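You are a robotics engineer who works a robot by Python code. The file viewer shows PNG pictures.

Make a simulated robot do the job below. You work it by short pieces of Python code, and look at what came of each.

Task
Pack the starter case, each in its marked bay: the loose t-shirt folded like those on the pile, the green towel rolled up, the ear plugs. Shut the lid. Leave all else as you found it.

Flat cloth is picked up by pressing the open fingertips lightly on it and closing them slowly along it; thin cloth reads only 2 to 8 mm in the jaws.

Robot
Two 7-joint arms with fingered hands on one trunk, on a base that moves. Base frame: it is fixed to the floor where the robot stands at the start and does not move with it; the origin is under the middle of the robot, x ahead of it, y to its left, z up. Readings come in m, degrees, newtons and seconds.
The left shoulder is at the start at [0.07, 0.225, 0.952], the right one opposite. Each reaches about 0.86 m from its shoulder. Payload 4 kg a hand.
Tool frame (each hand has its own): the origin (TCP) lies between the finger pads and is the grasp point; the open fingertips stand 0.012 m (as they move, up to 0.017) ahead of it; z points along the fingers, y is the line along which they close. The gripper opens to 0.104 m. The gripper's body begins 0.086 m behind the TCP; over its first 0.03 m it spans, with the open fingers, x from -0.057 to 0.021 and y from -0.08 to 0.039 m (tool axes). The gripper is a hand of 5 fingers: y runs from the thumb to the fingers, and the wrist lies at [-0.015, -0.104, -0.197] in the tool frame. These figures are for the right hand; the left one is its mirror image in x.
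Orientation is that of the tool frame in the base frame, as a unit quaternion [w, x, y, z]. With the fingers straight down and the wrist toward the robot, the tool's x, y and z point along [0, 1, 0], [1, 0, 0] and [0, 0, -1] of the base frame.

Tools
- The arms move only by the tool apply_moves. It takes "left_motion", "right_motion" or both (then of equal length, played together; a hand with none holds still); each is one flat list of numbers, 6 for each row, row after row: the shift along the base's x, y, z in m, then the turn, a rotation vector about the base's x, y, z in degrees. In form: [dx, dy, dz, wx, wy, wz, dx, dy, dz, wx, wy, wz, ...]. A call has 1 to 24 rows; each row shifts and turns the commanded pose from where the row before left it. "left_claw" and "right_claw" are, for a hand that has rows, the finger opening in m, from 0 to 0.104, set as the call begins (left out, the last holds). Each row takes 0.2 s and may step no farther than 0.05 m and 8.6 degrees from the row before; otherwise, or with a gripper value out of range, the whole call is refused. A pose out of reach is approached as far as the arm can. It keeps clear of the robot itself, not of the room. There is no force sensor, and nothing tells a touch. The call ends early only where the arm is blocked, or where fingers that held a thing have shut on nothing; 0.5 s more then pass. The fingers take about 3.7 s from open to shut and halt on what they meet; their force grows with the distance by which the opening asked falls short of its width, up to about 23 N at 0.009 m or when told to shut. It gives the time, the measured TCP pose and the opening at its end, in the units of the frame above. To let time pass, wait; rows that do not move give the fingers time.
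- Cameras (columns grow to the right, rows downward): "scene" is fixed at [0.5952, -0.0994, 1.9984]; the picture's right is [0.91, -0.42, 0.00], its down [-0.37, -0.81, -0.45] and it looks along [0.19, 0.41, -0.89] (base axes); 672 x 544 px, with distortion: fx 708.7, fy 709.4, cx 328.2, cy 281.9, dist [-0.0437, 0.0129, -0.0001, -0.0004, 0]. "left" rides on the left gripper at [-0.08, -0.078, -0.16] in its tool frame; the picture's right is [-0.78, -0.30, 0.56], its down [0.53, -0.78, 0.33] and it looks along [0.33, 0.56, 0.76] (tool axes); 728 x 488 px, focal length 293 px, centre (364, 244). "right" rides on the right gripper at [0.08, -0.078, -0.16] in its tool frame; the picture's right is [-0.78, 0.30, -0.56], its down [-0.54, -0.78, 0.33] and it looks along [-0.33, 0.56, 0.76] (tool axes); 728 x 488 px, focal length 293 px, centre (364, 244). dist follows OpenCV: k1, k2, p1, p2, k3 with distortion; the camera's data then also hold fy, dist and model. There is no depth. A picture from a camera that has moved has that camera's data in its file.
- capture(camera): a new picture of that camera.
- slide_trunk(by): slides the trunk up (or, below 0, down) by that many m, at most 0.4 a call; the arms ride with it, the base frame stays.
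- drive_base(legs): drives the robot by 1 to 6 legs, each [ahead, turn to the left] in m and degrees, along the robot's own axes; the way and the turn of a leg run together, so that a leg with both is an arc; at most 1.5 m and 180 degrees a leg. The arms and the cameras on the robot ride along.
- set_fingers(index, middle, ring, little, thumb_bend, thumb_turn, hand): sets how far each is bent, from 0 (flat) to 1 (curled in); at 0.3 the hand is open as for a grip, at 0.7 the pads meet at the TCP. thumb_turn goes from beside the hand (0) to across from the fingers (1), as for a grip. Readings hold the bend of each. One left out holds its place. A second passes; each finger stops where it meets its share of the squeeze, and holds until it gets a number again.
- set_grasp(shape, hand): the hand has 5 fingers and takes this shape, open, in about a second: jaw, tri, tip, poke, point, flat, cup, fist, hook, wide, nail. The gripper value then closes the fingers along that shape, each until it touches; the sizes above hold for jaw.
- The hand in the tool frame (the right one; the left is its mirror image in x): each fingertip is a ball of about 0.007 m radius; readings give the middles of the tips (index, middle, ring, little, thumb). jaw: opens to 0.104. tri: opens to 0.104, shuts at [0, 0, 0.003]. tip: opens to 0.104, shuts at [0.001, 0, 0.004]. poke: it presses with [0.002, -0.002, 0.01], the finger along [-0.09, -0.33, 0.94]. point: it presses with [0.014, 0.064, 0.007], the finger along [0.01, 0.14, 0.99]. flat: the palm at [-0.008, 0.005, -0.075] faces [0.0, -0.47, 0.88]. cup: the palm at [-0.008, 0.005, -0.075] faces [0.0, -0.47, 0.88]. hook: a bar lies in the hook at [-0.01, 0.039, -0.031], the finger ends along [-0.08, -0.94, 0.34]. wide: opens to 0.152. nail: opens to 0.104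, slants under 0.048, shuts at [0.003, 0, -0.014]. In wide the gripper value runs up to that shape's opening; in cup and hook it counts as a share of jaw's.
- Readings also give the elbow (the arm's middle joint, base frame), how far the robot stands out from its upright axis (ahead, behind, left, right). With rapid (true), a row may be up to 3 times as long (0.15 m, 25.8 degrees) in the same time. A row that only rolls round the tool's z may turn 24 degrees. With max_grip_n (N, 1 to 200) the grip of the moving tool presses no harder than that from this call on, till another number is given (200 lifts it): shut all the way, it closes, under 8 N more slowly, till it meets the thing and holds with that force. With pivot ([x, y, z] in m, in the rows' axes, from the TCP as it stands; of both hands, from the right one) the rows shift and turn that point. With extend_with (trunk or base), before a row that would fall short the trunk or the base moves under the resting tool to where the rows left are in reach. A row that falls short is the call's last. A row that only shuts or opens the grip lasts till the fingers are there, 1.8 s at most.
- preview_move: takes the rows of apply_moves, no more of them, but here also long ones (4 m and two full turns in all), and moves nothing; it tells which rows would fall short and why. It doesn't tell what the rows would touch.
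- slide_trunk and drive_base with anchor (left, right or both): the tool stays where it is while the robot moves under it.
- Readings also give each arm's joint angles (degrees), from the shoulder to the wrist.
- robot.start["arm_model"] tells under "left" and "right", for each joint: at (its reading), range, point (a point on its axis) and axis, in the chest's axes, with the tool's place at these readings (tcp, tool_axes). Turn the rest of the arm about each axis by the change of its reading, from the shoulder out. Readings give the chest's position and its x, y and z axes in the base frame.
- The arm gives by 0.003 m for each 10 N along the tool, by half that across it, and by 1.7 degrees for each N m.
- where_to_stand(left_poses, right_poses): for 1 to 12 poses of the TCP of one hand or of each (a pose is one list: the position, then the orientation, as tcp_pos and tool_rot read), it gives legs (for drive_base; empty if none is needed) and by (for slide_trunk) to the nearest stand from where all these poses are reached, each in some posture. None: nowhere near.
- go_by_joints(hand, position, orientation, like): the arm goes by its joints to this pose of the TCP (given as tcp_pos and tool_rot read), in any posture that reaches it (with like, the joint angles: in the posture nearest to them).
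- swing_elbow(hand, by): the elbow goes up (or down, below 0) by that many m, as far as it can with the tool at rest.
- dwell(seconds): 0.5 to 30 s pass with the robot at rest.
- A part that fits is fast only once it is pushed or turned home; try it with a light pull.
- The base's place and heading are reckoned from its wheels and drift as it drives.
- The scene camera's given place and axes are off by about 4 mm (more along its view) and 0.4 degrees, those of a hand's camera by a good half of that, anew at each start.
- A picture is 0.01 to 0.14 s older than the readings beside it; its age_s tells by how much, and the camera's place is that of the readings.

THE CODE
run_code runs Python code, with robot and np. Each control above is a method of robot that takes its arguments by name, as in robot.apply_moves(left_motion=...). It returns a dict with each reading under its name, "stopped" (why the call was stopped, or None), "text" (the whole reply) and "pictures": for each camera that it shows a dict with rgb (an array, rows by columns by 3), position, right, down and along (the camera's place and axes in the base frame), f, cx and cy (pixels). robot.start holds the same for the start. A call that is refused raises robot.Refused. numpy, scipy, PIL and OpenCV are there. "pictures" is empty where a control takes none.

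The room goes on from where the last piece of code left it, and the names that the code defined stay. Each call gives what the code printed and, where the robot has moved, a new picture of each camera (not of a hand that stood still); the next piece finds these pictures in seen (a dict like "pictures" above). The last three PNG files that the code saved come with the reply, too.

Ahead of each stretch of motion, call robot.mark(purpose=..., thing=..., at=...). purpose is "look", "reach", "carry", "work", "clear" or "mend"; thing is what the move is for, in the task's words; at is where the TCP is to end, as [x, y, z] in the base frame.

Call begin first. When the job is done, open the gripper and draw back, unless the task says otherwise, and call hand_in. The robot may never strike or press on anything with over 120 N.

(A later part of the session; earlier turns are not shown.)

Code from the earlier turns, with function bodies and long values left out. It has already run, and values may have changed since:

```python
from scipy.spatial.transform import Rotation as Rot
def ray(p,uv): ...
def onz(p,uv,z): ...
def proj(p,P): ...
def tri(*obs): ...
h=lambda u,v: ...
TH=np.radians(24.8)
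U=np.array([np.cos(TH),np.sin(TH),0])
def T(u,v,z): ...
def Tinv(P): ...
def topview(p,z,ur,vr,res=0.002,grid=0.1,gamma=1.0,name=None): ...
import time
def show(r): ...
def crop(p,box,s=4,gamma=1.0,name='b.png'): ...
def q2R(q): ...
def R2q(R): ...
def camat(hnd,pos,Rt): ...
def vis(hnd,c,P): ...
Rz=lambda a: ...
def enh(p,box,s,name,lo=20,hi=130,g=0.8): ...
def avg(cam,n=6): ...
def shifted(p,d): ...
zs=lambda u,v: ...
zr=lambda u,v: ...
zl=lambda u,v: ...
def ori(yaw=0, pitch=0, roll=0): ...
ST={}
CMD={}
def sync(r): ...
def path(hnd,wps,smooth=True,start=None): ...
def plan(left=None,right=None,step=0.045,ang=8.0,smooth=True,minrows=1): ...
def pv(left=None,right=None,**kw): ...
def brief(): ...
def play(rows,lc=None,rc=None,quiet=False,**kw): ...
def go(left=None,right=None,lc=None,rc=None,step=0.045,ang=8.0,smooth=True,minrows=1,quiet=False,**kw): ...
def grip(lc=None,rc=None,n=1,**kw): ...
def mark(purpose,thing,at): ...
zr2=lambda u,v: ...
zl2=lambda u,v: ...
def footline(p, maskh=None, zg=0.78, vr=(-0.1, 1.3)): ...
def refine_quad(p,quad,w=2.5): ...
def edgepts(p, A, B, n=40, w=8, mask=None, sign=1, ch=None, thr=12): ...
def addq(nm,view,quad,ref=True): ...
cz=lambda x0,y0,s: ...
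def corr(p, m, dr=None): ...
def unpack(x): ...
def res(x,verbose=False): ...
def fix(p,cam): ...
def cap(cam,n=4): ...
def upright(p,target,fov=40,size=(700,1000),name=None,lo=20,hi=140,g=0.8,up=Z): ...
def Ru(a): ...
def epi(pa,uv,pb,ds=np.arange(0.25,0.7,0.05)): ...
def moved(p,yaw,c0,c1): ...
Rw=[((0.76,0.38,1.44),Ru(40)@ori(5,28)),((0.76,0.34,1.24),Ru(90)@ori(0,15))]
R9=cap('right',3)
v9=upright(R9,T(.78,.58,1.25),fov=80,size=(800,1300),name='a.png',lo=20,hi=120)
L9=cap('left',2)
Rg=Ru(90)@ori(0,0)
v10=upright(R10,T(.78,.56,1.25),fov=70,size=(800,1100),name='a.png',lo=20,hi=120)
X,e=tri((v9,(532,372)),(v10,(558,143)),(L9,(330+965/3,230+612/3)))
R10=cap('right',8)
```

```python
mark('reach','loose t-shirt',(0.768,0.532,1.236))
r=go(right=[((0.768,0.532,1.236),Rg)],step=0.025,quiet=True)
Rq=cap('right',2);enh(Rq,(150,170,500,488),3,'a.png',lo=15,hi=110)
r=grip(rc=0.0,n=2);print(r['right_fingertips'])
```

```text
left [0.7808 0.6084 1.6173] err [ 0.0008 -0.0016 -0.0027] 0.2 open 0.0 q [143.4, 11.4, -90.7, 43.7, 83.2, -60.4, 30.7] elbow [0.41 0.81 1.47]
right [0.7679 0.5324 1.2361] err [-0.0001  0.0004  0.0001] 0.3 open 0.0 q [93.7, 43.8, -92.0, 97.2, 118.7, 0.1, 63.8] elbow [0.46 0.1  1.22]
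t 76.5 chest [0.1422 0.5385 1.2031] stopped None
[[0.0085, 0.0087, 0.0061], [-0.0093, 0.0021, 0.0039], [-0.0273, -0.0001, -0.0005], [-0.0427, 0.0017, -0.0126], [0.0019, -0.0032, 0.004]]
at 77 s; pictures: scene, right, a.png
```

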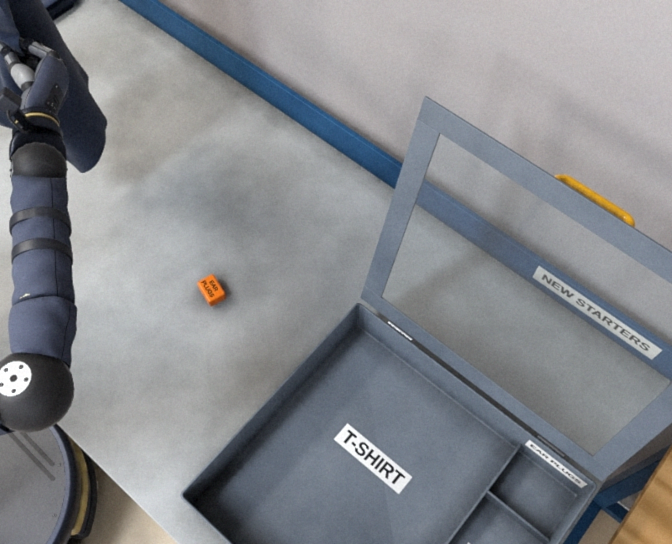

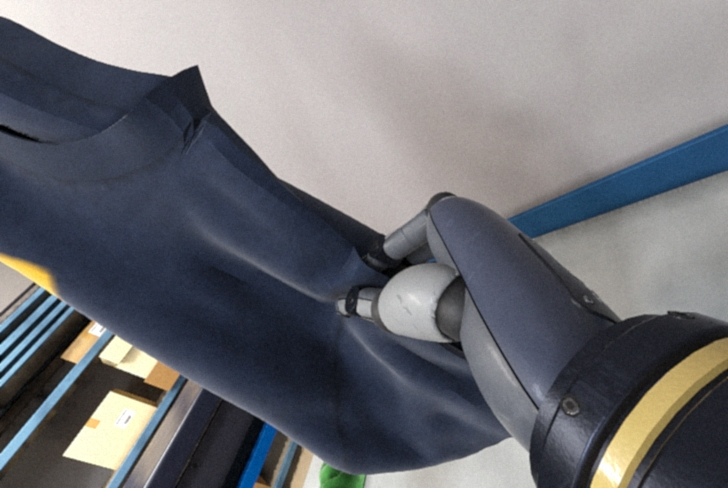

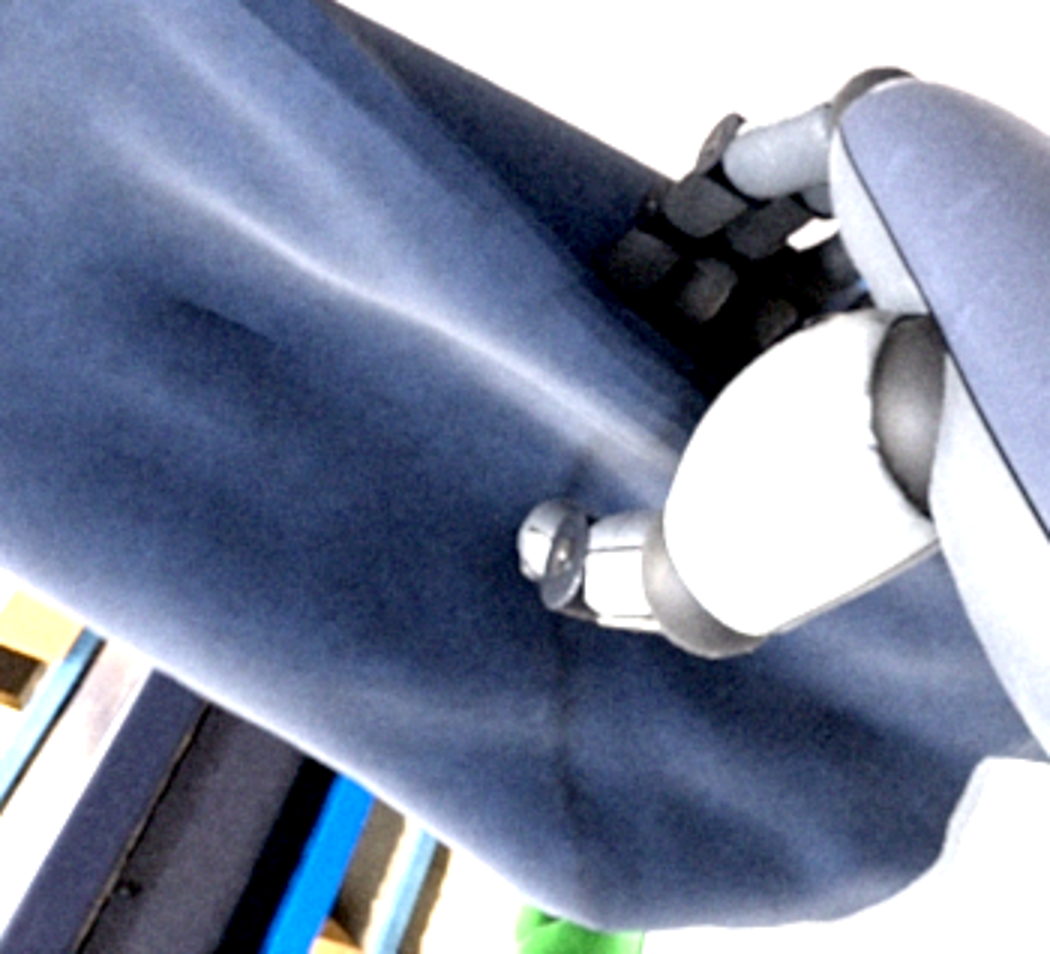

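```python
Lw=[((0.78,0.70,1.58),ori(-5,42)),((0.78,0.775,1.53),ori(0,40))]
Rw=[((0.775,0.41,1.32),Ru(45)@ori(0,20)),((0.78,0.375,1.53),ori(0,40))]
rows=plan(left=Lw,right=Rw,step=0.035,ang=7)
pl=CMD['left'][0]+np.cumsum(rows['left'][:,:3],0);pr=CMD['right'][0]+np.cumsum(rows['right'][:,:3],0);print(np.linalg.norm(pl-pr,axis=1))
mark('work','loose t-shirt',(0.78,0.375,1.53))
r=play(rows);print(r['left_fingertips'],r['right_fingertips'])
time.sleep(2)
```

```text
[0.3916 0.3911 0.3908 0.3906 0.3906 0.3904 0.3899 0.3887 0.3869 0.3851 0.3843 0.385  0.3878 0.3928 0.4   ]
left [0.7816 0.7754 1.5271] err [ 0.0016  0.0004 -0.0029] 0.3 open 0.0 q [142.5, 36.7, -97.2, 70.4, 77.4, -63.1, 37.8] elbow [0.38 0.94 1.42]
right [0.779  0.3765 1.5303] err [-0.001   0.0015  0.0003] 0.3 open 0.0 q [152.6, 25.5, -115.6, 69.1, 88.7, -55.7, 46.9] elbow [0.36 0.19 1.47]
t 81.4 chest [0.1422 0.5384 1.2022] stopped None
[[-0.0067, 0.0043, 0.005], [0.0134, -0.0005, 0.0029], [0.0262, -0.0006, 0.0013], [0.0431, 0.0008, -0.0125], [-0.001, -0.008, 0.0029]] [[0.0085, 0.0087, 0.0061], [-0.0076, 0.002, 0.0044], [-0.0273, -0.0001, -0.0005], [-0.0427, 0.0017, -0.0126], [0.0033, -0.0034, 0.0034]]
at 82 s; pictures: scene, right, left
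```

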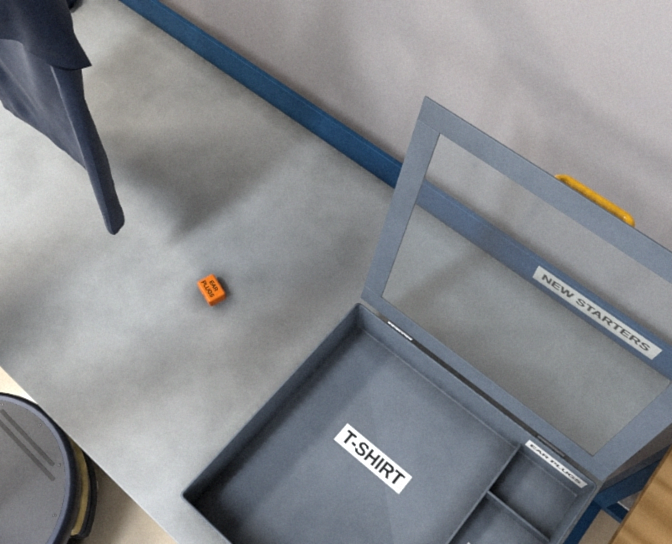

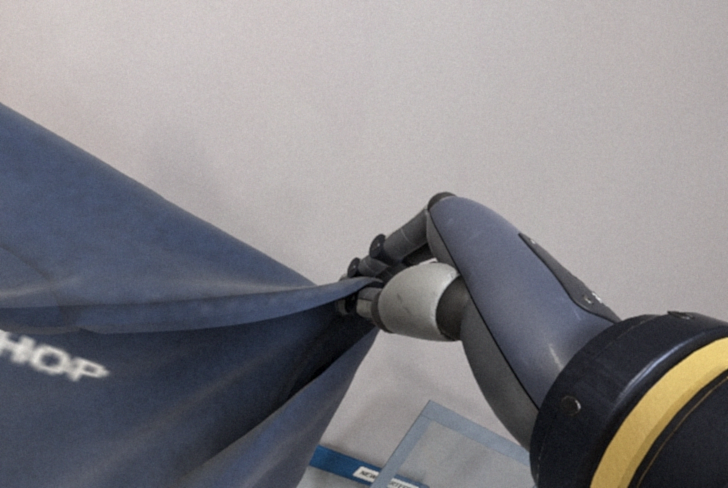

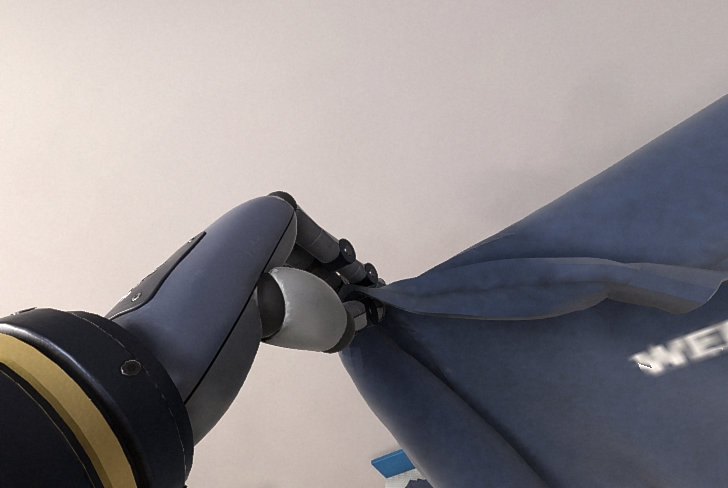

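```python
S11=cap('scene',3)
for uv in[(114,235),(90,66),(83,165)]:
    print(uv,[x[2] for x in epi(S11,uv,S11,np.arange(1.05,1.45,0.05)) if 0.70<x[2][0]<0.85])
enh(S11,(0,0,160,250),4.5,'a.png')
AM=robot.start['arm_model']
def fk(hnd,q,full=False):
    m=AM[hnd];Rr=np.eye(3);t=np.zeros(3);pts=[];axs=[]
    for i in range(7):
        a=np.array(m['axis'][i]);a=a/np.linalg.norm(a);p=np.array(m['point'][i])
        pts.append(Rr@p+t);axs.append(Rr@a)
        Ri=Rot.from_rotvec(a*np.radians(q[i]-m['at'][i])).as_matrix()
        t=Rr@(p-Ri@p)+t;Rr=Rr@Ri
    P=Rr@np.array(m['tcp'])+t;Rt=Rr@np.array(m['tool_axes']).T
    return (P,Rt,np.array(pts),np.array(axs)) if full else (P,Rt)
def chest(): return np.array(ST['chest position']),np.array(ST['chest axes']).T
def stand(u,v,hd,z): return T(u,v,z),Rz(hd+np.degrees(TH))
def ik(hnd,P,Rt,ch,q0,iters=60):
    cp,cR=ch;Pl=cR.T@(P-cp);Rl=cR.T@Rt;q=np.array(q0,float);rg=np.array(AM[hnd]['range']);mid=rg.mean(1);hw=(rg[:,1]-rg[:,0])/2
    for it in range(iters):
        p,Rr,pts,axs=fk(hnd,q,True);e=np.r_[Pl-p,0.25*Rot.from_matrix(Rl@Rr.T).as_rotvec()]
        if np.linalg.norm(e)<3e-4 and it>3: break
        J=np.vstack([np.cross(axs,p-pts).T,0.25*axs.T]);Jp=J.T@np.linalg.inv(J@J.T+3e-4*np.eye(6))
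        dq=Jp@e+(np.eye(7)-Jp@J)@(-0.3*((q-mid)/hw)**5)
        dq*=min(1,0.25/np.abs(dq).max());q=np.clip(q+np.degrees(dq),rg[:,0]+3,rg[:,1]-3)
    p,Rr,pts,axs=fk(hnd,q,True)
    return q,np.linalg.norm(Pl-p),np.degrees(Rot.from_matrix(Rl@Rr.T).magnitude()),np.array([Tinv(cR@x+cp) for x in pts])
for hnd in('left','right'):
    cp,cR=chest();p,Rr=fk(hnd,ST[hnd+'_joint angles']);print(Tinv(cR@p+cp),Tinv(ST[hnd+'_tcp_pos']))
def chk(hnd,wps,ch=None,q0=None):
    ch=ch or chest();q=q0 if q0 is not None else ST[hnd+'_joint angles']
    for w in wps:
        q,e,a,pts=ik(hnd,T(*w[0]),w[1],ch,q);print(hnd,np.round(w[0],2),'err',round(e,3),round(a,1),'q',q.round(0),'elb',pts[3].round(2),'wr',pts[5].round(2))
    return q
```

```text
(114, 235) [array([0.707, 0.322, 1.006]), array([0.716, 0.349, 0.965]), array([0.724, 0.376, 0.924]), array([0.733, 0.404, 0.883]), array([0.741, 0.431, 0.842])]
(90, 66) [array([0.806, 0.374, 1.274]), array([0.82 , 0.407, 1.24 ]), array([0.835, 0.44 , 1.206])]
(83, 165) [array([0.714, 0.318, 1.194]), array([0.724, 0.349, 1.156]), array([0.735, 0.38 , 1.117]), array([0.745, 0.41 , 1.079]), array([0.755, 0.441, 1.041]), array([0.765, 0.472, 1.003]), array([0.776, 0.502, 0.965]), array([0.786, 0.533, 0.927])]
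[0.7813 0.7746 1.5271] [0.7816 0.7754 1.5271]
[0.7789 0.3766 1.5296] [0.779  0.3765 1.5303]
at 84 s; pictures: a.png
```

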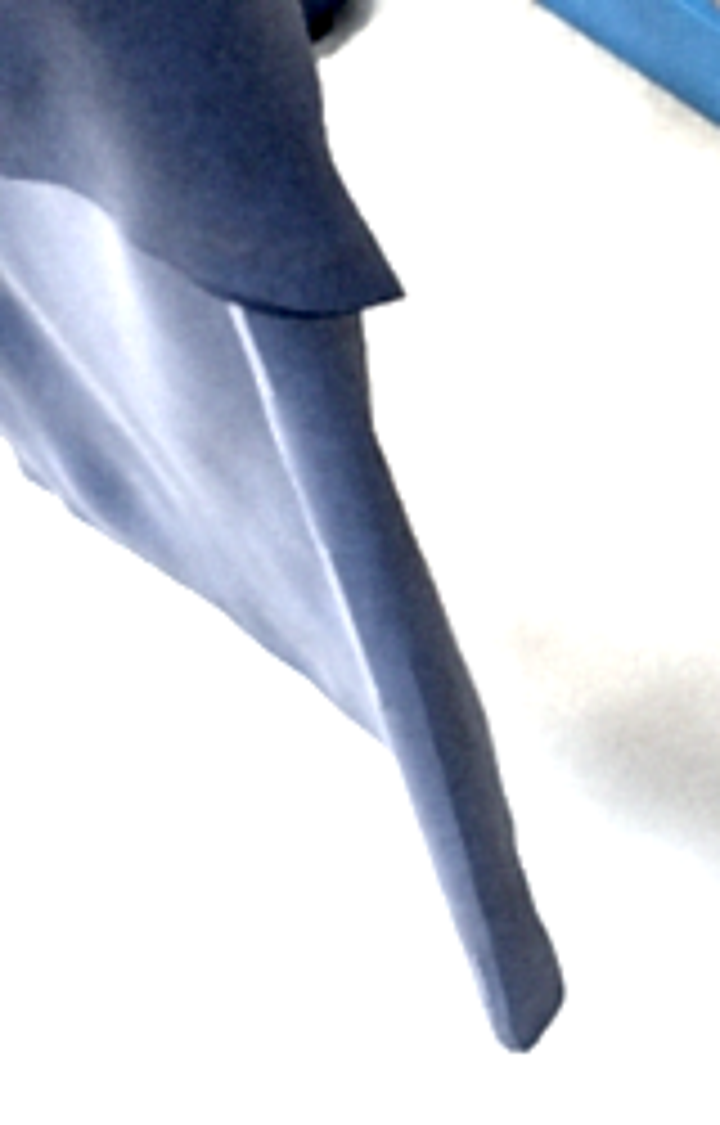

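```python
Lw=[((0.80,0.815,1.49),ori(-30,12))];Rw=[((0.80,0.415,1.49),ori(30,12))]
chk('left',Lw);chk('right',Rw)
mark('work','loose t-shirt',(0.80,0.415,1.49))
r=go(left=Lw,right=Rw,ang=7)
time.sleep(2)
```

```text
left [0.8  0.82 1.49] err 0.021 2.4 q [133.  14. -65.   5.  86. -92. -29.] elb [0.44 0.83 1.43] wr [0.66 0.89 1.64]
right [0.8  0.42 1.49] err 0.013 1.2 q [133.   1. -63.   5.  84. -88. -17.] elb [0.45 0.33 1.43] wr [0.67 0.33 1.65]
left [0.7955 0.8061 1.4938] err [-0.0045 -0.0089  0.0038] 8.3 open 0.0 q [135.1, 16.8, -86.7, 12.2, 106.1, -85.2, -21.6] elbow [0.44 0.84 1.43]
right [0.7956 0.4097 1.4947] err [-0.0044 -0.0053  0.0047] 5.3 open 0.0 q [135.6, 1.4, -96.8, 6.5, 116.8, -83.6, -14.2] elbow [0.44 0.32 1.44]
t 85.9 chest [0.1421 0.5376 1.202 ] stopped None
at 86 s; pictures: scene, right, left
```

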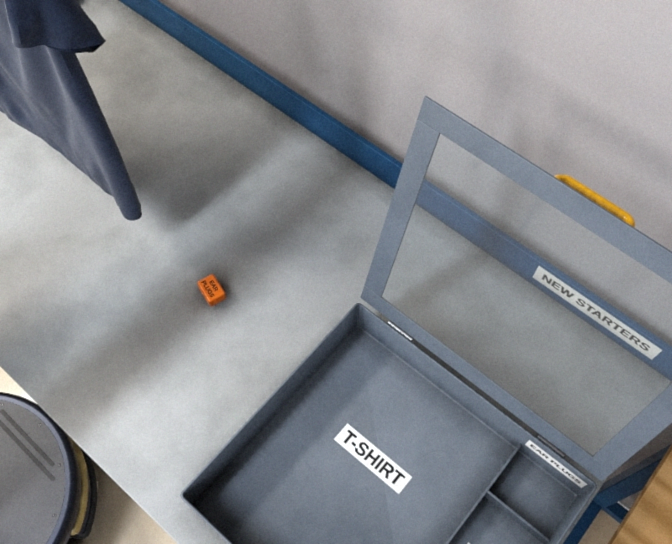

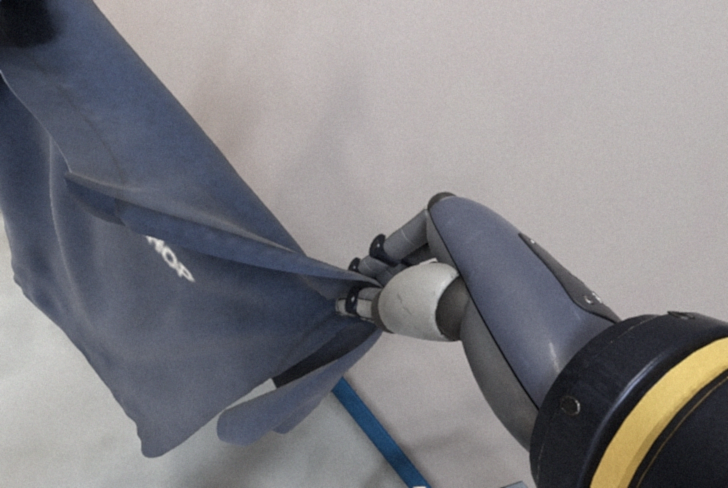

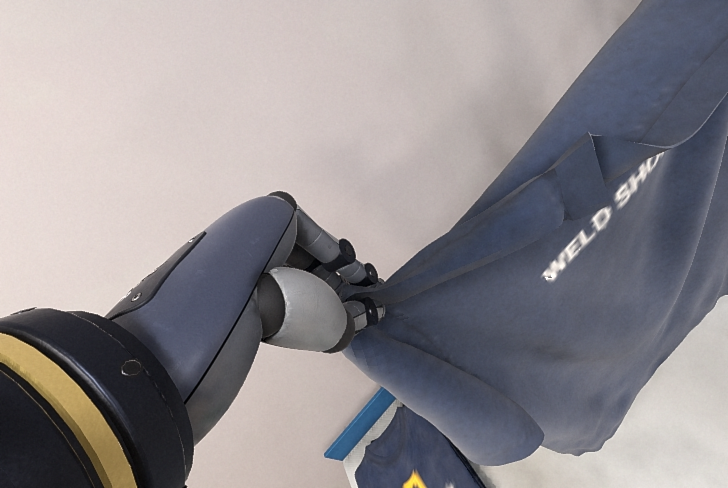

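```python
sync(r)
S12=cap('scene',2);R12=cap('right',2);L12=cap('left',2)
X,e=tri((S12,(133,220)),(R12,(150,457)));print('right hem',Tinv(X),e)
X,e=tri((L12,(590,453)),(R12,(15,285)));print('left hem',Tinv(X),e)
X,e=tri((S12,(105,41)),(R12,(279,433)));print('right cuff top',Tinv(X),e)
upright(R12,T(.80,.6,1.1),fov=80,size=(900,700),name='a.png',up=U)
upright(L12,T(.80,.6,1.1),fov=80,size=(900,700),name='b.png',up=U)
ch=stand(0.27,0.54,0,1.33)
for hnd,v,y in(('left',0.815,-20),('right',0.415,20)):
    chk(hnd,[((1.0,v,1.47),ori(y,40)),((1.12,v,1.44),ori(y,55)),((1.12,v,1.40),ori(y,55)),((0.95,v,1.25),ori(y,45)),((0.75,v,1.05),ori(y,40)),((0.6,v,0.9),ori(y,40)),((0.5,v,0.85),ori(y,40))],ch)
```

```text
right hem [0.772  0.3892 0.9008] [0.0007, 0.0007]
left hem [0.7822 0.8051 0.841 ] [0.0033, 0.0033]
right cuff top [0.8068 0.3452 1.3154] [0.0204, 0.0204]
left [1.   0.82 1.47] err 0.0 0.0 q [113.  50. -86.  73.  90. -38.   8.] elb [0.55 1.   1.42] wr [0.81 0.9  1.55]
left [1.12 0.82 1.44] err 0.0 0.0 q [ 95.  33. -66.  43. 105. -22. -30.] elb [0.63 0.93 1.36] wr [0.92 0.9  1.47]
left [1.12 0.82 1.4 ] err 0.0 0.0 q [ 89.  34. -62.  48. 102. -20. -30.] elb [0.62 0.94 1.33] wr [0.92 0.9  1.43]
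left [0.95 0.82 1.25] err 0.0 0.0 q [ 67.  65. -63. 101.  40. -21.  41.] elb [0.49 1.06 1.28] wr [0.75 0.9  1.32]
left [0.75 0.82 1.05] err 0.0 0.0 q [-16.  76. -19. 126. -43. -22. 106.] elb [0.33 1.08 1.24] wr [0.56 0.9  1.13]
left [0.6  0.82 0.9 ] err 0.0 0.1 q [ -8.  75. -68. 115. -93. -53. 141.] elb [0.33 1.08 1.23] wr [0.41 0.9  0.98]
left [0.5  0.82 0.85] err 0.0 0.1 q [ -15.   69.  -77.  106. -104.  -67.  143.] elb [0.31 1.07 1.2 ] wr [0.31 0.9  0.93]
right [1.   0.42 1.47] err 0.354 94.7 q [138. -20. -65.   5. 112. -87. -84.] elb [0.54 0.44 1.56] wr [0.73 0.56 1.78]
right [1.12 0.42 1.44] err 0.001 0.5 q [ 123.   14. -143.   51.  -59.   -9. -159.] elb [0.62 0.24 1.49] wr [0.92 0.32 1.47]
right [1.12 0.42 1.4 ] err 0.022 3.1 q [ 122.   14. -144.   55.  -48.  -16. -169.] elb [0.62 0.24 1.49] wr [0.92 0.33 1.44]
right [0.95 0.42 1.25] err 0.264 34.2 q [ 148.   19. -144.  116.  -29.  -42. -169.] elb [0.52 0.22 1.59] wr [0.69 0.42 1.41]
right [0.75 0.42 1.05] err 0.286 57.9 q [ 128.   48. -144.  141.  -46.  -57. -169.] elb [0.53 0.08 1.46] wr [0.59 0.33 1.29]
right [0.6  0.42 0.9 ] err 0.114 65.1 q [  65.   42. -144.  123.  -63.  -90. -169.] elb [0.56 0.1  1.21] wr [0.47 0.32 1.01]
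right [0.5  0.42 0.85] err 0.043 66.8 q [  37.   41. -143.  113.  -73.  -99. -169.] elb [0.48 0.11 1.12] wr [0.32 0.31 0.94]
at 89 s; pictures: a.png, b.png
```

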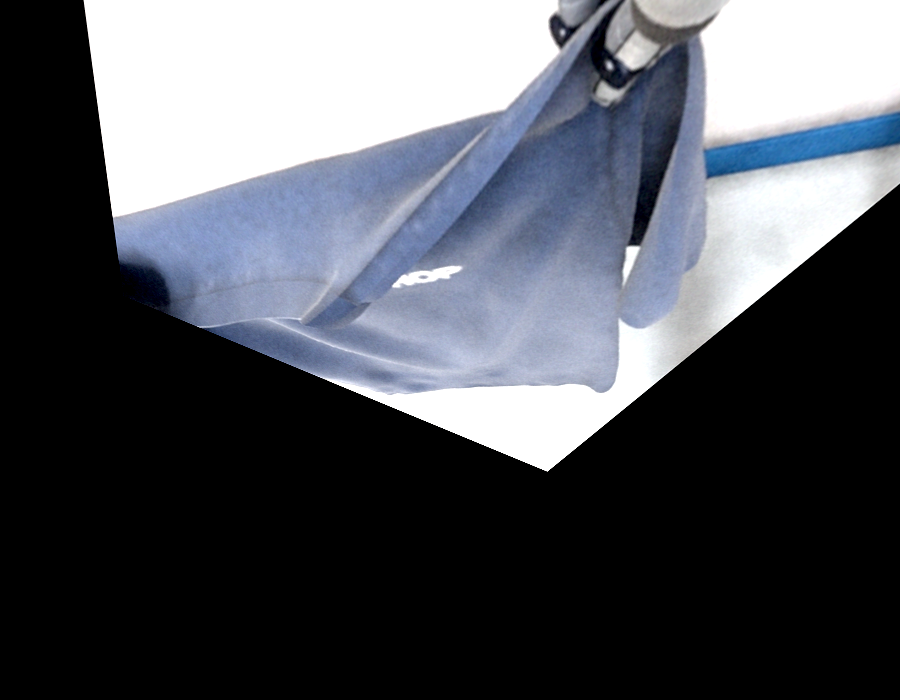

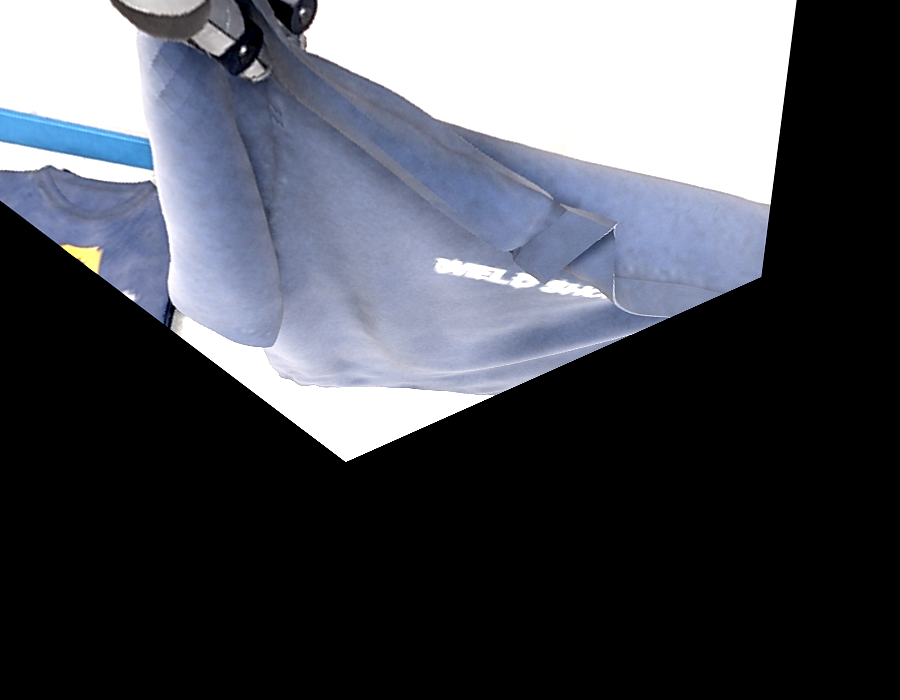

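```python
mark('carry','loose t-shirt',(1.11,0.38,1.43))
r=robot.drive_base(legs=[[0.11,0]]);sync(r);brief()
r=robot.slide_trunk(by=0.12,anchor='both');sync(r);brief();print(r['stands out'])
Lw=[((1.02,0.785,1.47),ori(-25,38)),((1.115,0.78,1.43),ori(-25,52))];Rw=[((1.02,0.385,1.47),ori(25,38)),((1.115,0.38,1.43),ori(25,52))]
pv(left=Lw,right=Rw)
```

```text
left [0.9107 0.8081 1.49  ] err [0. 0. 0.] 0.0 open 0.0 q [135.0, 16.8, -86.8, 12.1, 106.0, -85.2, -21.6] elbow [0.55 0.84 1.43]
right [0.911  0.4117 1.4917] err [0. 0. 0.] 0.0 open 0.0 q [135.5, 1.4, -96.8, 6.5, 116.7, -83.6, -14.1] elbow [0.55 0.32 1.44]
t 91.3 chest [0.2556 0.5383 1.2019] stopped None
left [0.9058 0.8073 1.4923] err [0. 0. 0.] 0.0 open 0.0 q [134.9, 19.0, -88.3, 16.8, 107.3, -84.1, -19.4] elbow [0.55 0.85 1.43]
right [0.9067 0.4113 1.4944] err [0. 0. 0.] 0.0 open 0.0 q [135.1, -0.8, -98.6, 2.0, 118.7, -84.4, -16.3] elbow [0.56 0.34 1.44]
t 92.6 chest [0.2517 0.538  1.2038] stopped None
[0.7, 0.27, 0.4, 0.31]
rows 6 left hand would fall short: row 4, 5, 6 (row 4: the arm is stretched; short by 0.026 m and 4.0 degrees; the last pose is in reach with the trunk moved by 0.1 m; with extend_with the robot looks for a place from which the rows are in reach)
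right hand would fall short: row 5, 6 (row 5: the arm is stretched; short by 0.016 m and 2.0 degrees; the last pose is in reach with the trunk moved by 0.05 m; with extend_with the robot looks for a place from which the rows are in reach)
left fingertips at the last pose, as now bent (base frame): [[0.692, 1.168, 1.43], [0.689, 1.188, 1.427], [0.686, 1.202, 1.428], [0.676, 1.218, 1.439], [0.683, 1.175, 1.422]]
right fingertips at the last pose, as now bent (base frame): [[0.853, 0.825, 1.433], [0.862, 0.81, 1.429], [0.874, 0.795, 1.43], [0.88, 0.778, 1.439], [0.851, 0.814, 1.424]]
at 93 s; pictures: scene, right, left
```

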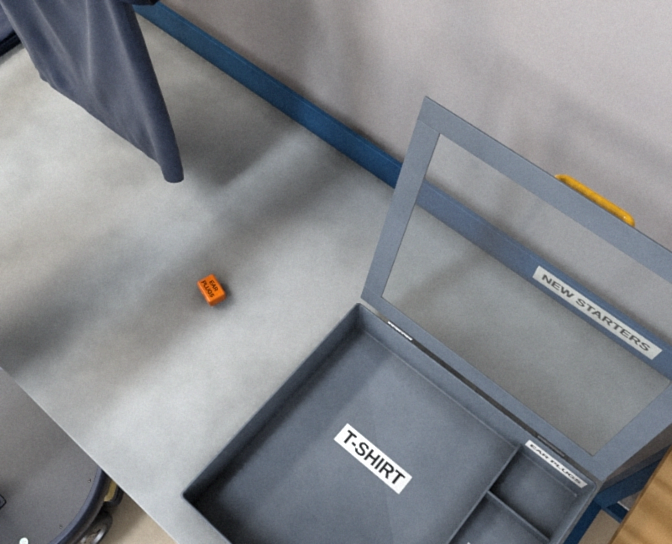

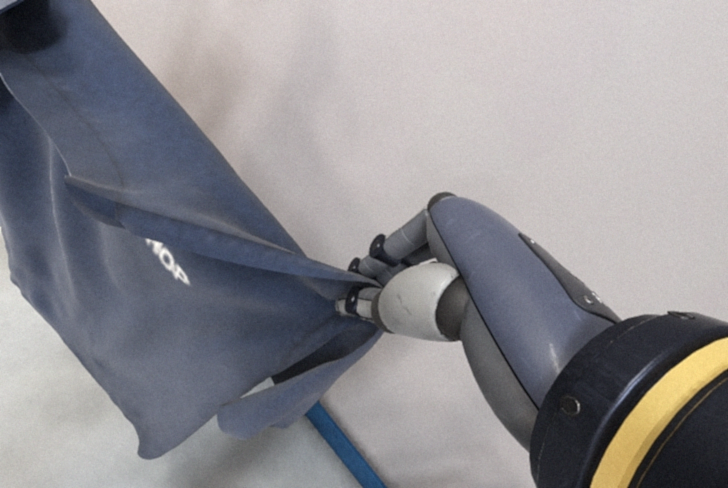

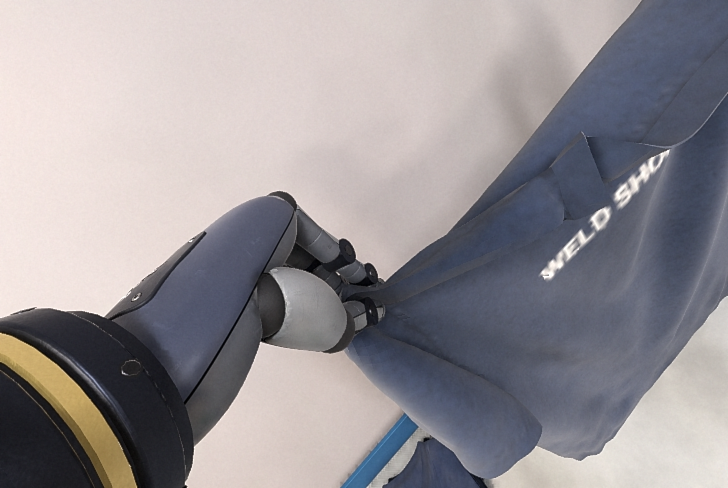

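```python
r=robot.slide_trunk(by=0.12);sync(r);brief()
Lw=[((0.98,0.79,1.51),ori(-25,32)),((1.115,0.78,1.43),ori(-25,50))];Rw=[((0.98,0.392,1.51),ori(25,32)),((1.115,0.38,1.43),ori(25,50))]
pv(left=Lw,right=Rw)
Lw2=[((1.11,0.78,1.385),ori(-25,50)),((1.04,0.78,1.28),ori(-25,47)),((0.85,0.78,1.10),ori(-25,42)),((0.72,0.78,0.99),ori(-25,40))]
Rw2=[((p[0],0.38,p[2]),ori(25,a)) for (p,_),a in zip(Lw2,(50,47,42,40))]
pv(left=Lw+Lw2,right=Rw+Rw2)
```

```text
left [0.9053 0.8052 1.6124] err [0. 0. 0.] 0.0 open 0.0 q [134.7, 19.5, -86.9, 17.9, 106.0, -84.1, -18.8] elbow [0.55 0.85 1.55]
right [0.9064 0.4095 1.6144] err [0. 0. 0.] 0.0 open 0.0 q [135.2, -0.6, -98.8, 2.3, 118.8, -84.4, -16.1] elbow [0.56 0.34 1.56]
t 97.8 chest [0.2517 0.5366 1.3241] stopped None
rows 7 every row is in reach
left fingertips at the last pose, as now bent (base frame): [[0.691, 1.17, 1.43], [0.688, 1.19, 1.427], [0.685, 1.204, 1.429], [0.676, 1.22, 1.439], [0.682, 1.177, 1.422]]
right fingertips at the last pose, as now bent (base frame): [[0.853, 0.827, 1.433], [0.861, 0.812, 1.429], [0.873, 0.796, 1.43], [0.88, 0.78, 1.439], [0.85, 0.816, 1.424]]
rows 20 every row is in reach
left fingertips at the last pose, as now bent (base frame): [[0.333, 1.005, 0.989], [0.329, 1.025, 0.987], [0.326, 1.039, 0.988], [0.319, 1.055, 1.0], [0.322, 1.012, 0.982]]
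right fingertips at the last pose, as now bent (base frame): [[0.495, 0.662, 0.991], [0.503, 0.646, 0.988], [0.515, 0.631, 0.99], [0.523, 0.616, 1.001], [0.491, 0.65, 0.985]]
at 98 s; pictures: scene, right, left
```

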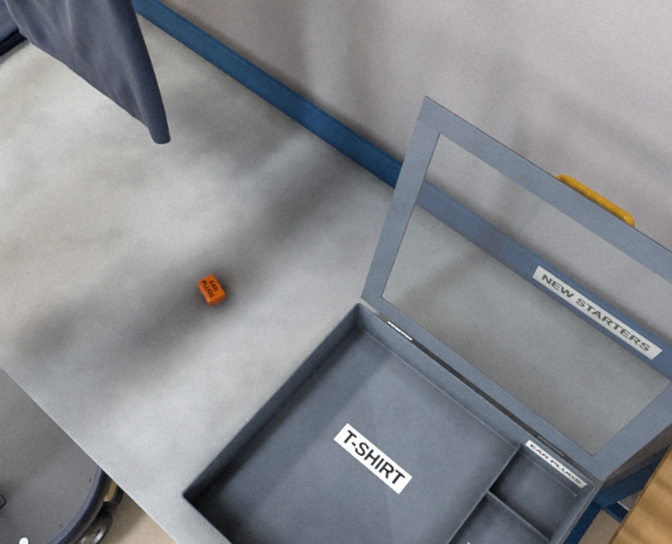

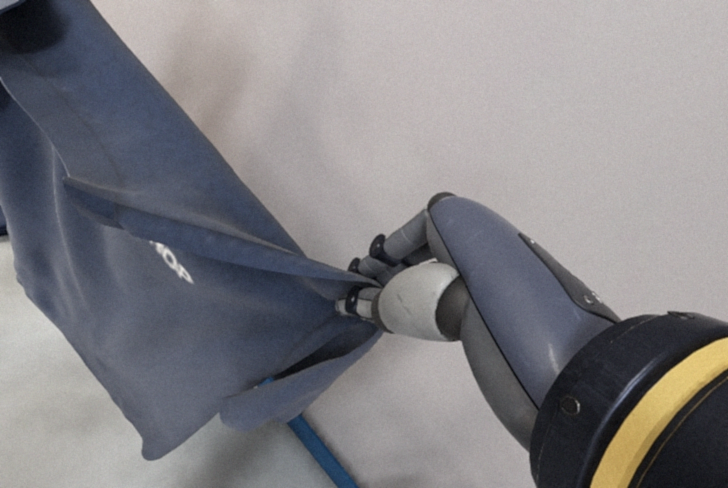

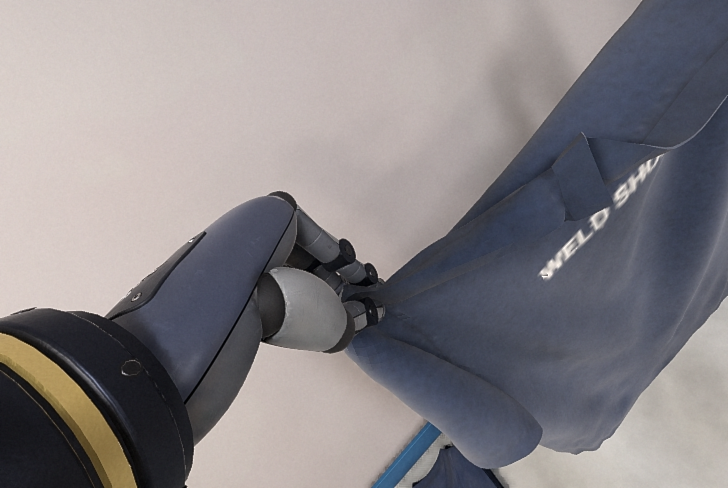

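```python
mark('work','loose t-shirt',(0.85,0.38,1.15))
pts=[(1.10,1.385,50),(1.01,1.315,47),(0.85,1.155,42)]
Lw2=[((a,0.78,b),ori(-25,c)) for a,b,c in pts];Rw2=[((a,0.38,b),ori(25,c)) for a,b,c in pts]
r=go(left=Lw+Lw2,right=Rw+Rw2,step=0.04)
```

```text
left [0.8503 0.7809 1.155 ] err [0.0003 0.0009 0.    ] 0.3 open 0.0 q [47.2, 71.3, -57.5, 115.4, 14.4, -18.0, 62.6] elbow [0.42 1.07 1.25]
right [0.8495 0.3812 1.155 ] err [-0.0005  0.0012  0.    ] 0.1 open 0.0 q [55.8, 60.4, -67.2, 119.3, 5.1, -32.4, 69.7] elbow [0.47 0.03 1.23]
t 105.0 chest [0.2519 0.5382 1.3243] stopped None
at 105 s; pictures: scene, right, left
```

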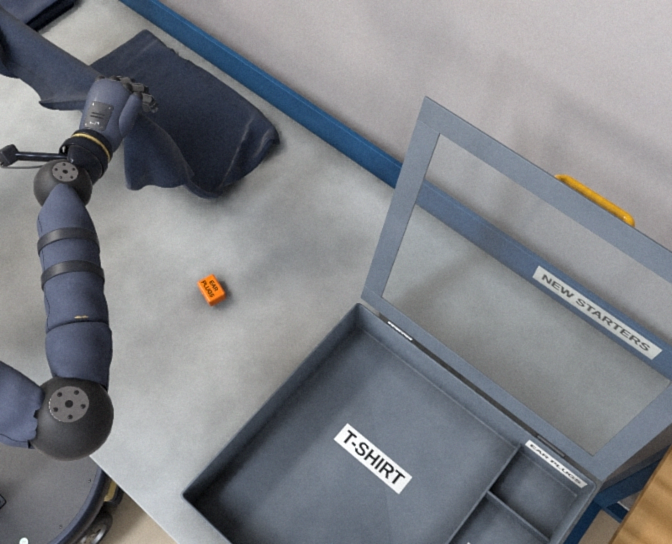

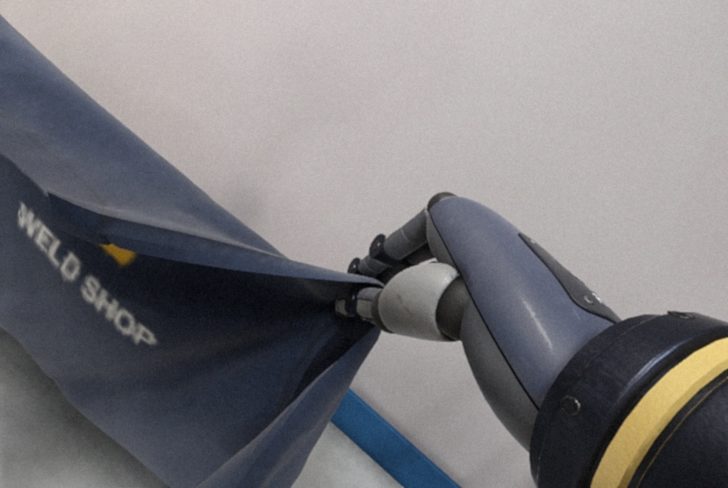

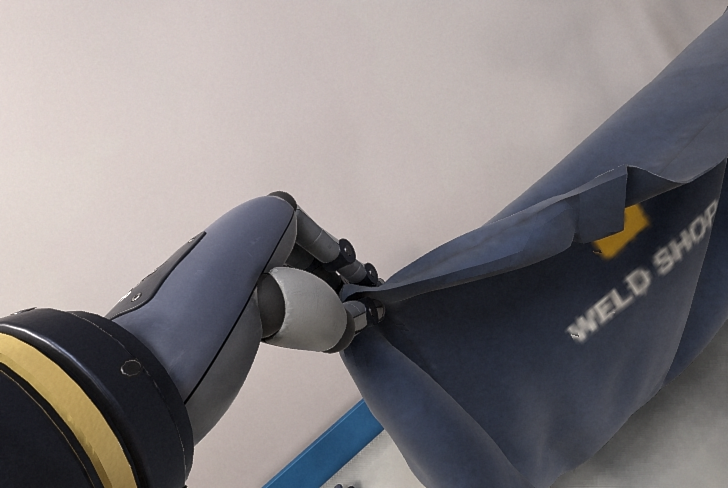

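```python
S13=cap('scene',4)
topview(S13,0.803,(0.6,1.22),(0.25,1.0),res=0.0008,grid=0.05,gamma=0.5,name='a.png')
```

```text
at 107 s; pictures: a.png
```

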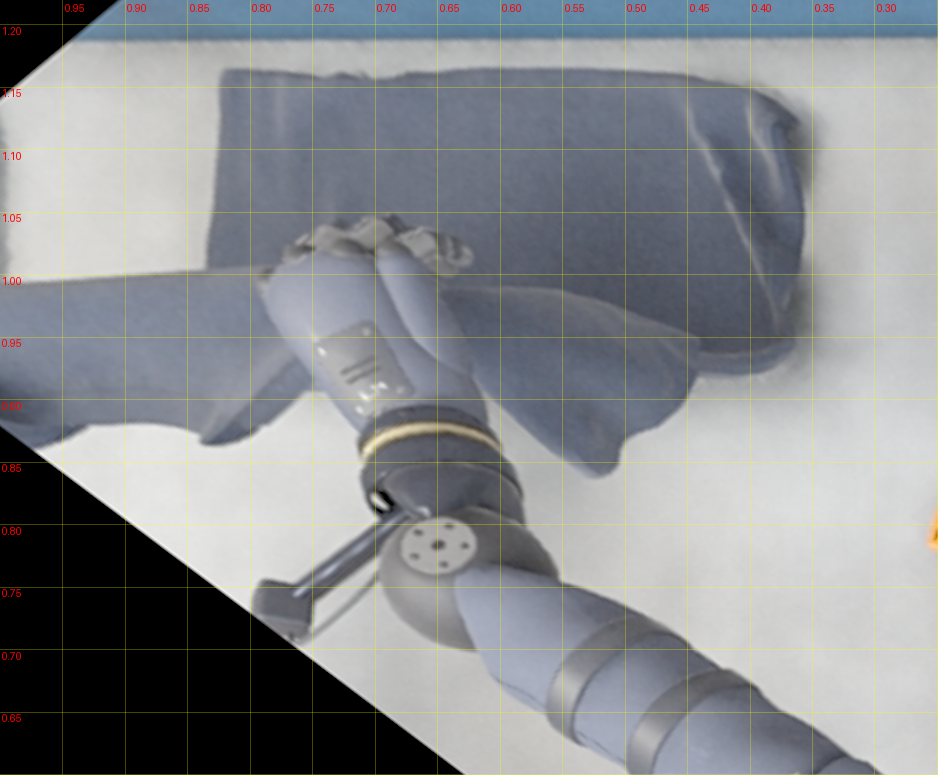

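```python
mark('work','loose t-shirt',(0.51,0.38,0.92))
r=robot.drive_base(legs=[[-0.14,0]]);sync(r);brief()
pts=[(0.60,1.02,42),(0.505,0.92,42)]
Lw2=[((a,0.78,b),ori(-25,c)) for a,b,c in pts];Rw2=[((a,0.38,b),ori(25,c)) for a,b,c in pts]
p_=pv(left=Lw2,right=Rw2)
if 'every row is in reach' in p_['text']: r=go(left=Lw2,right=Rw2,step=0.035)
```

```text
left [0.7125 0.781  1.1534] err [0. 0. 0.] 0.0 open 0.0 q [47.2, 71.3, -57.5, 115.4, 14.4, -17.9, 62.6] elbow [0.28 1.07 1.25]
right [0.7125 0.3813 1.1536] err [0. 0. 0.] 0.0 open 0.0 q [55.9, 60.4, -67.2, 119.3, 5.1, -32.4, 69.7] elbow [0.33 0.03 1.23]
t 108.6 chest [0.1147 0.5377 1.3243] stopped None
rows 7 every row is in reach
left fingertips at the last pose, as now bent (base frame): [[0.135, 0.912, 0.92], [0.131, 0.932, 0.919], [0.129, 0.946, 0.92], [0.121, 0.962, 0.932], [0.125, 0.919, 0.914]]
right fingertips at the last pose, as now bent (base frame): [[0.297, 0.569, 0.923], [0.305, 0.554, 0.92], [0.317, 0.539, 0.921], [0.325, 0.523, 0.932], [0.294, 0.558, 0.916]]
left [0.5019 0.78   0.9213] err [-0.0031  0.      0.0013] 0.3 open 0.0 q [-37.7, 32.7, 1.0, 116.2, -47.3, 11.6, 71.8] elbow [0.03 0.94 1.09]
right [0.5022 0.3804 0.9216] err [-0.0028  0.0004  0.0016] 0.2 open 0.0 q [-3.1, 59.3, -58.9, 119.9, -78.3, -37.4, 115.5] elbow [0.18 0.04 1.14]
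t 111.4 chest [0.1121 0.5381 1.3244] stopped None
at 112 s; pictures: scene, right, left
```

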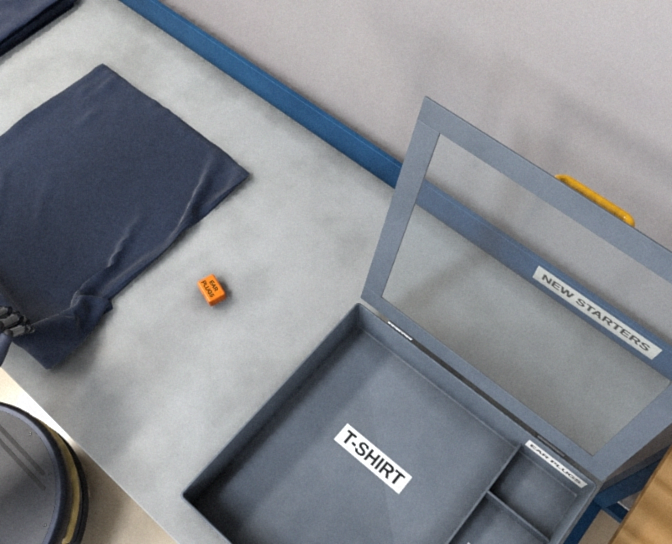

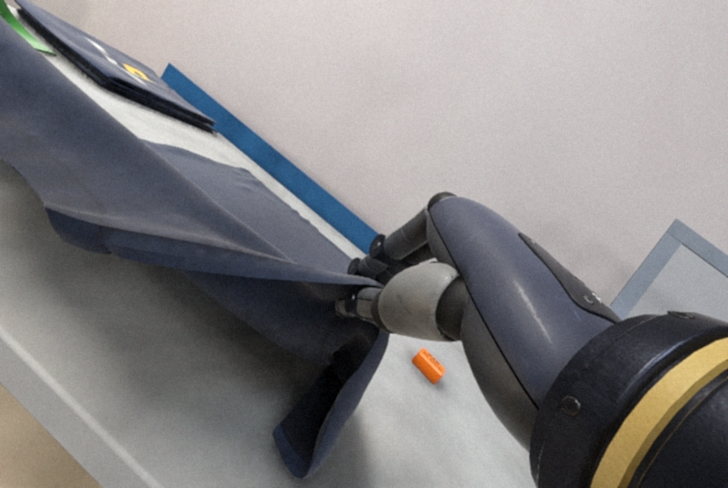

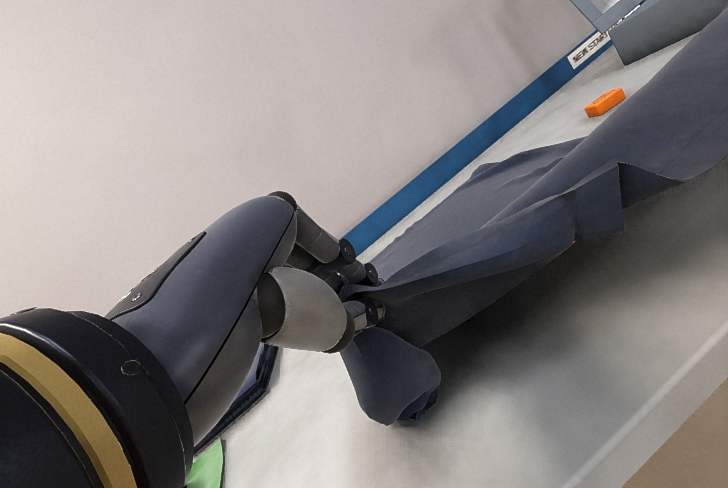

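```python
S14=cap('scene',4);L14=cap('left',2);R14=cap('right',3)
topview(S14,0.803,(0.40,1.22),(0.15,1.0),res=0.001,grid=0.05,gamma=0.5,name='a.png')
upright(L14,T(.50,.58,.87),fov=60,size=(1000,700),name='b.png')
upright(R14,T(.50,.58,.87),fov=60,size=(1000,700),name='c.png')
for x in epi(L14,(620,163),R14,np.arange(.16,.34,.02)):print(x)
for x in epi(R14,(47,207),L14,np.arange(.16,.34,.02)):print(x)
```

```text
(0.16, array([-165.,  -73.]), array([0.414, 0.665, 0.926]))
(0.18, array([-102.,  -18.]), array([0.426, 0.651, 0.919]))
(0.2, array([-50.,  29.]), array([0.439, 0.638, 0.911]))
(0.22, array([-5., 68.]), array([0.451, 0.624, 0.903]))
(0.24, array([ 33., 102.]), array([0.464, 0.61 , 0.896]))
(0.26, array([ 67., 132.]), array([0.476, 0.597, 0.888]))
(0.28, array([ 96., 158.]), array([0.488, 0.583, 0.88 ]))
(0.3, array([123., 181.]), array([0.501, 0.569, 0.873]))
(0.32, array([146., 202.]), array([0.513, 0.556, 0.865]))
(0.16, array([947., -52.]), array([0.403, 0.492, 0.906]))
(0.18, array([886.,   6.]), array([0.414, 0.505, 0.896]))
(0.2, array([835.,  54.]), array([0.425, 0.519, 0.885]))
(0.22, array([791.,  96.]), array([0.435, 0.532, 0.875]))
(0.24, array([753., 132.]), array([0.446, 0.546, 0.865]))
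(0.26, array([719., 164.]), array([0.456, 0.559, 0.855]))
(0.28, array([689., 192.]), array([0.467, 0.572, 0.844]))
(0.3, array([663., 217.]), array([0.478, 0.586, 0.834]))
(0.32, array([639., 239.]), array([0.488, 0.599, 0.824]))
at 113 s; pictures: a.png, b.png, c.png
```

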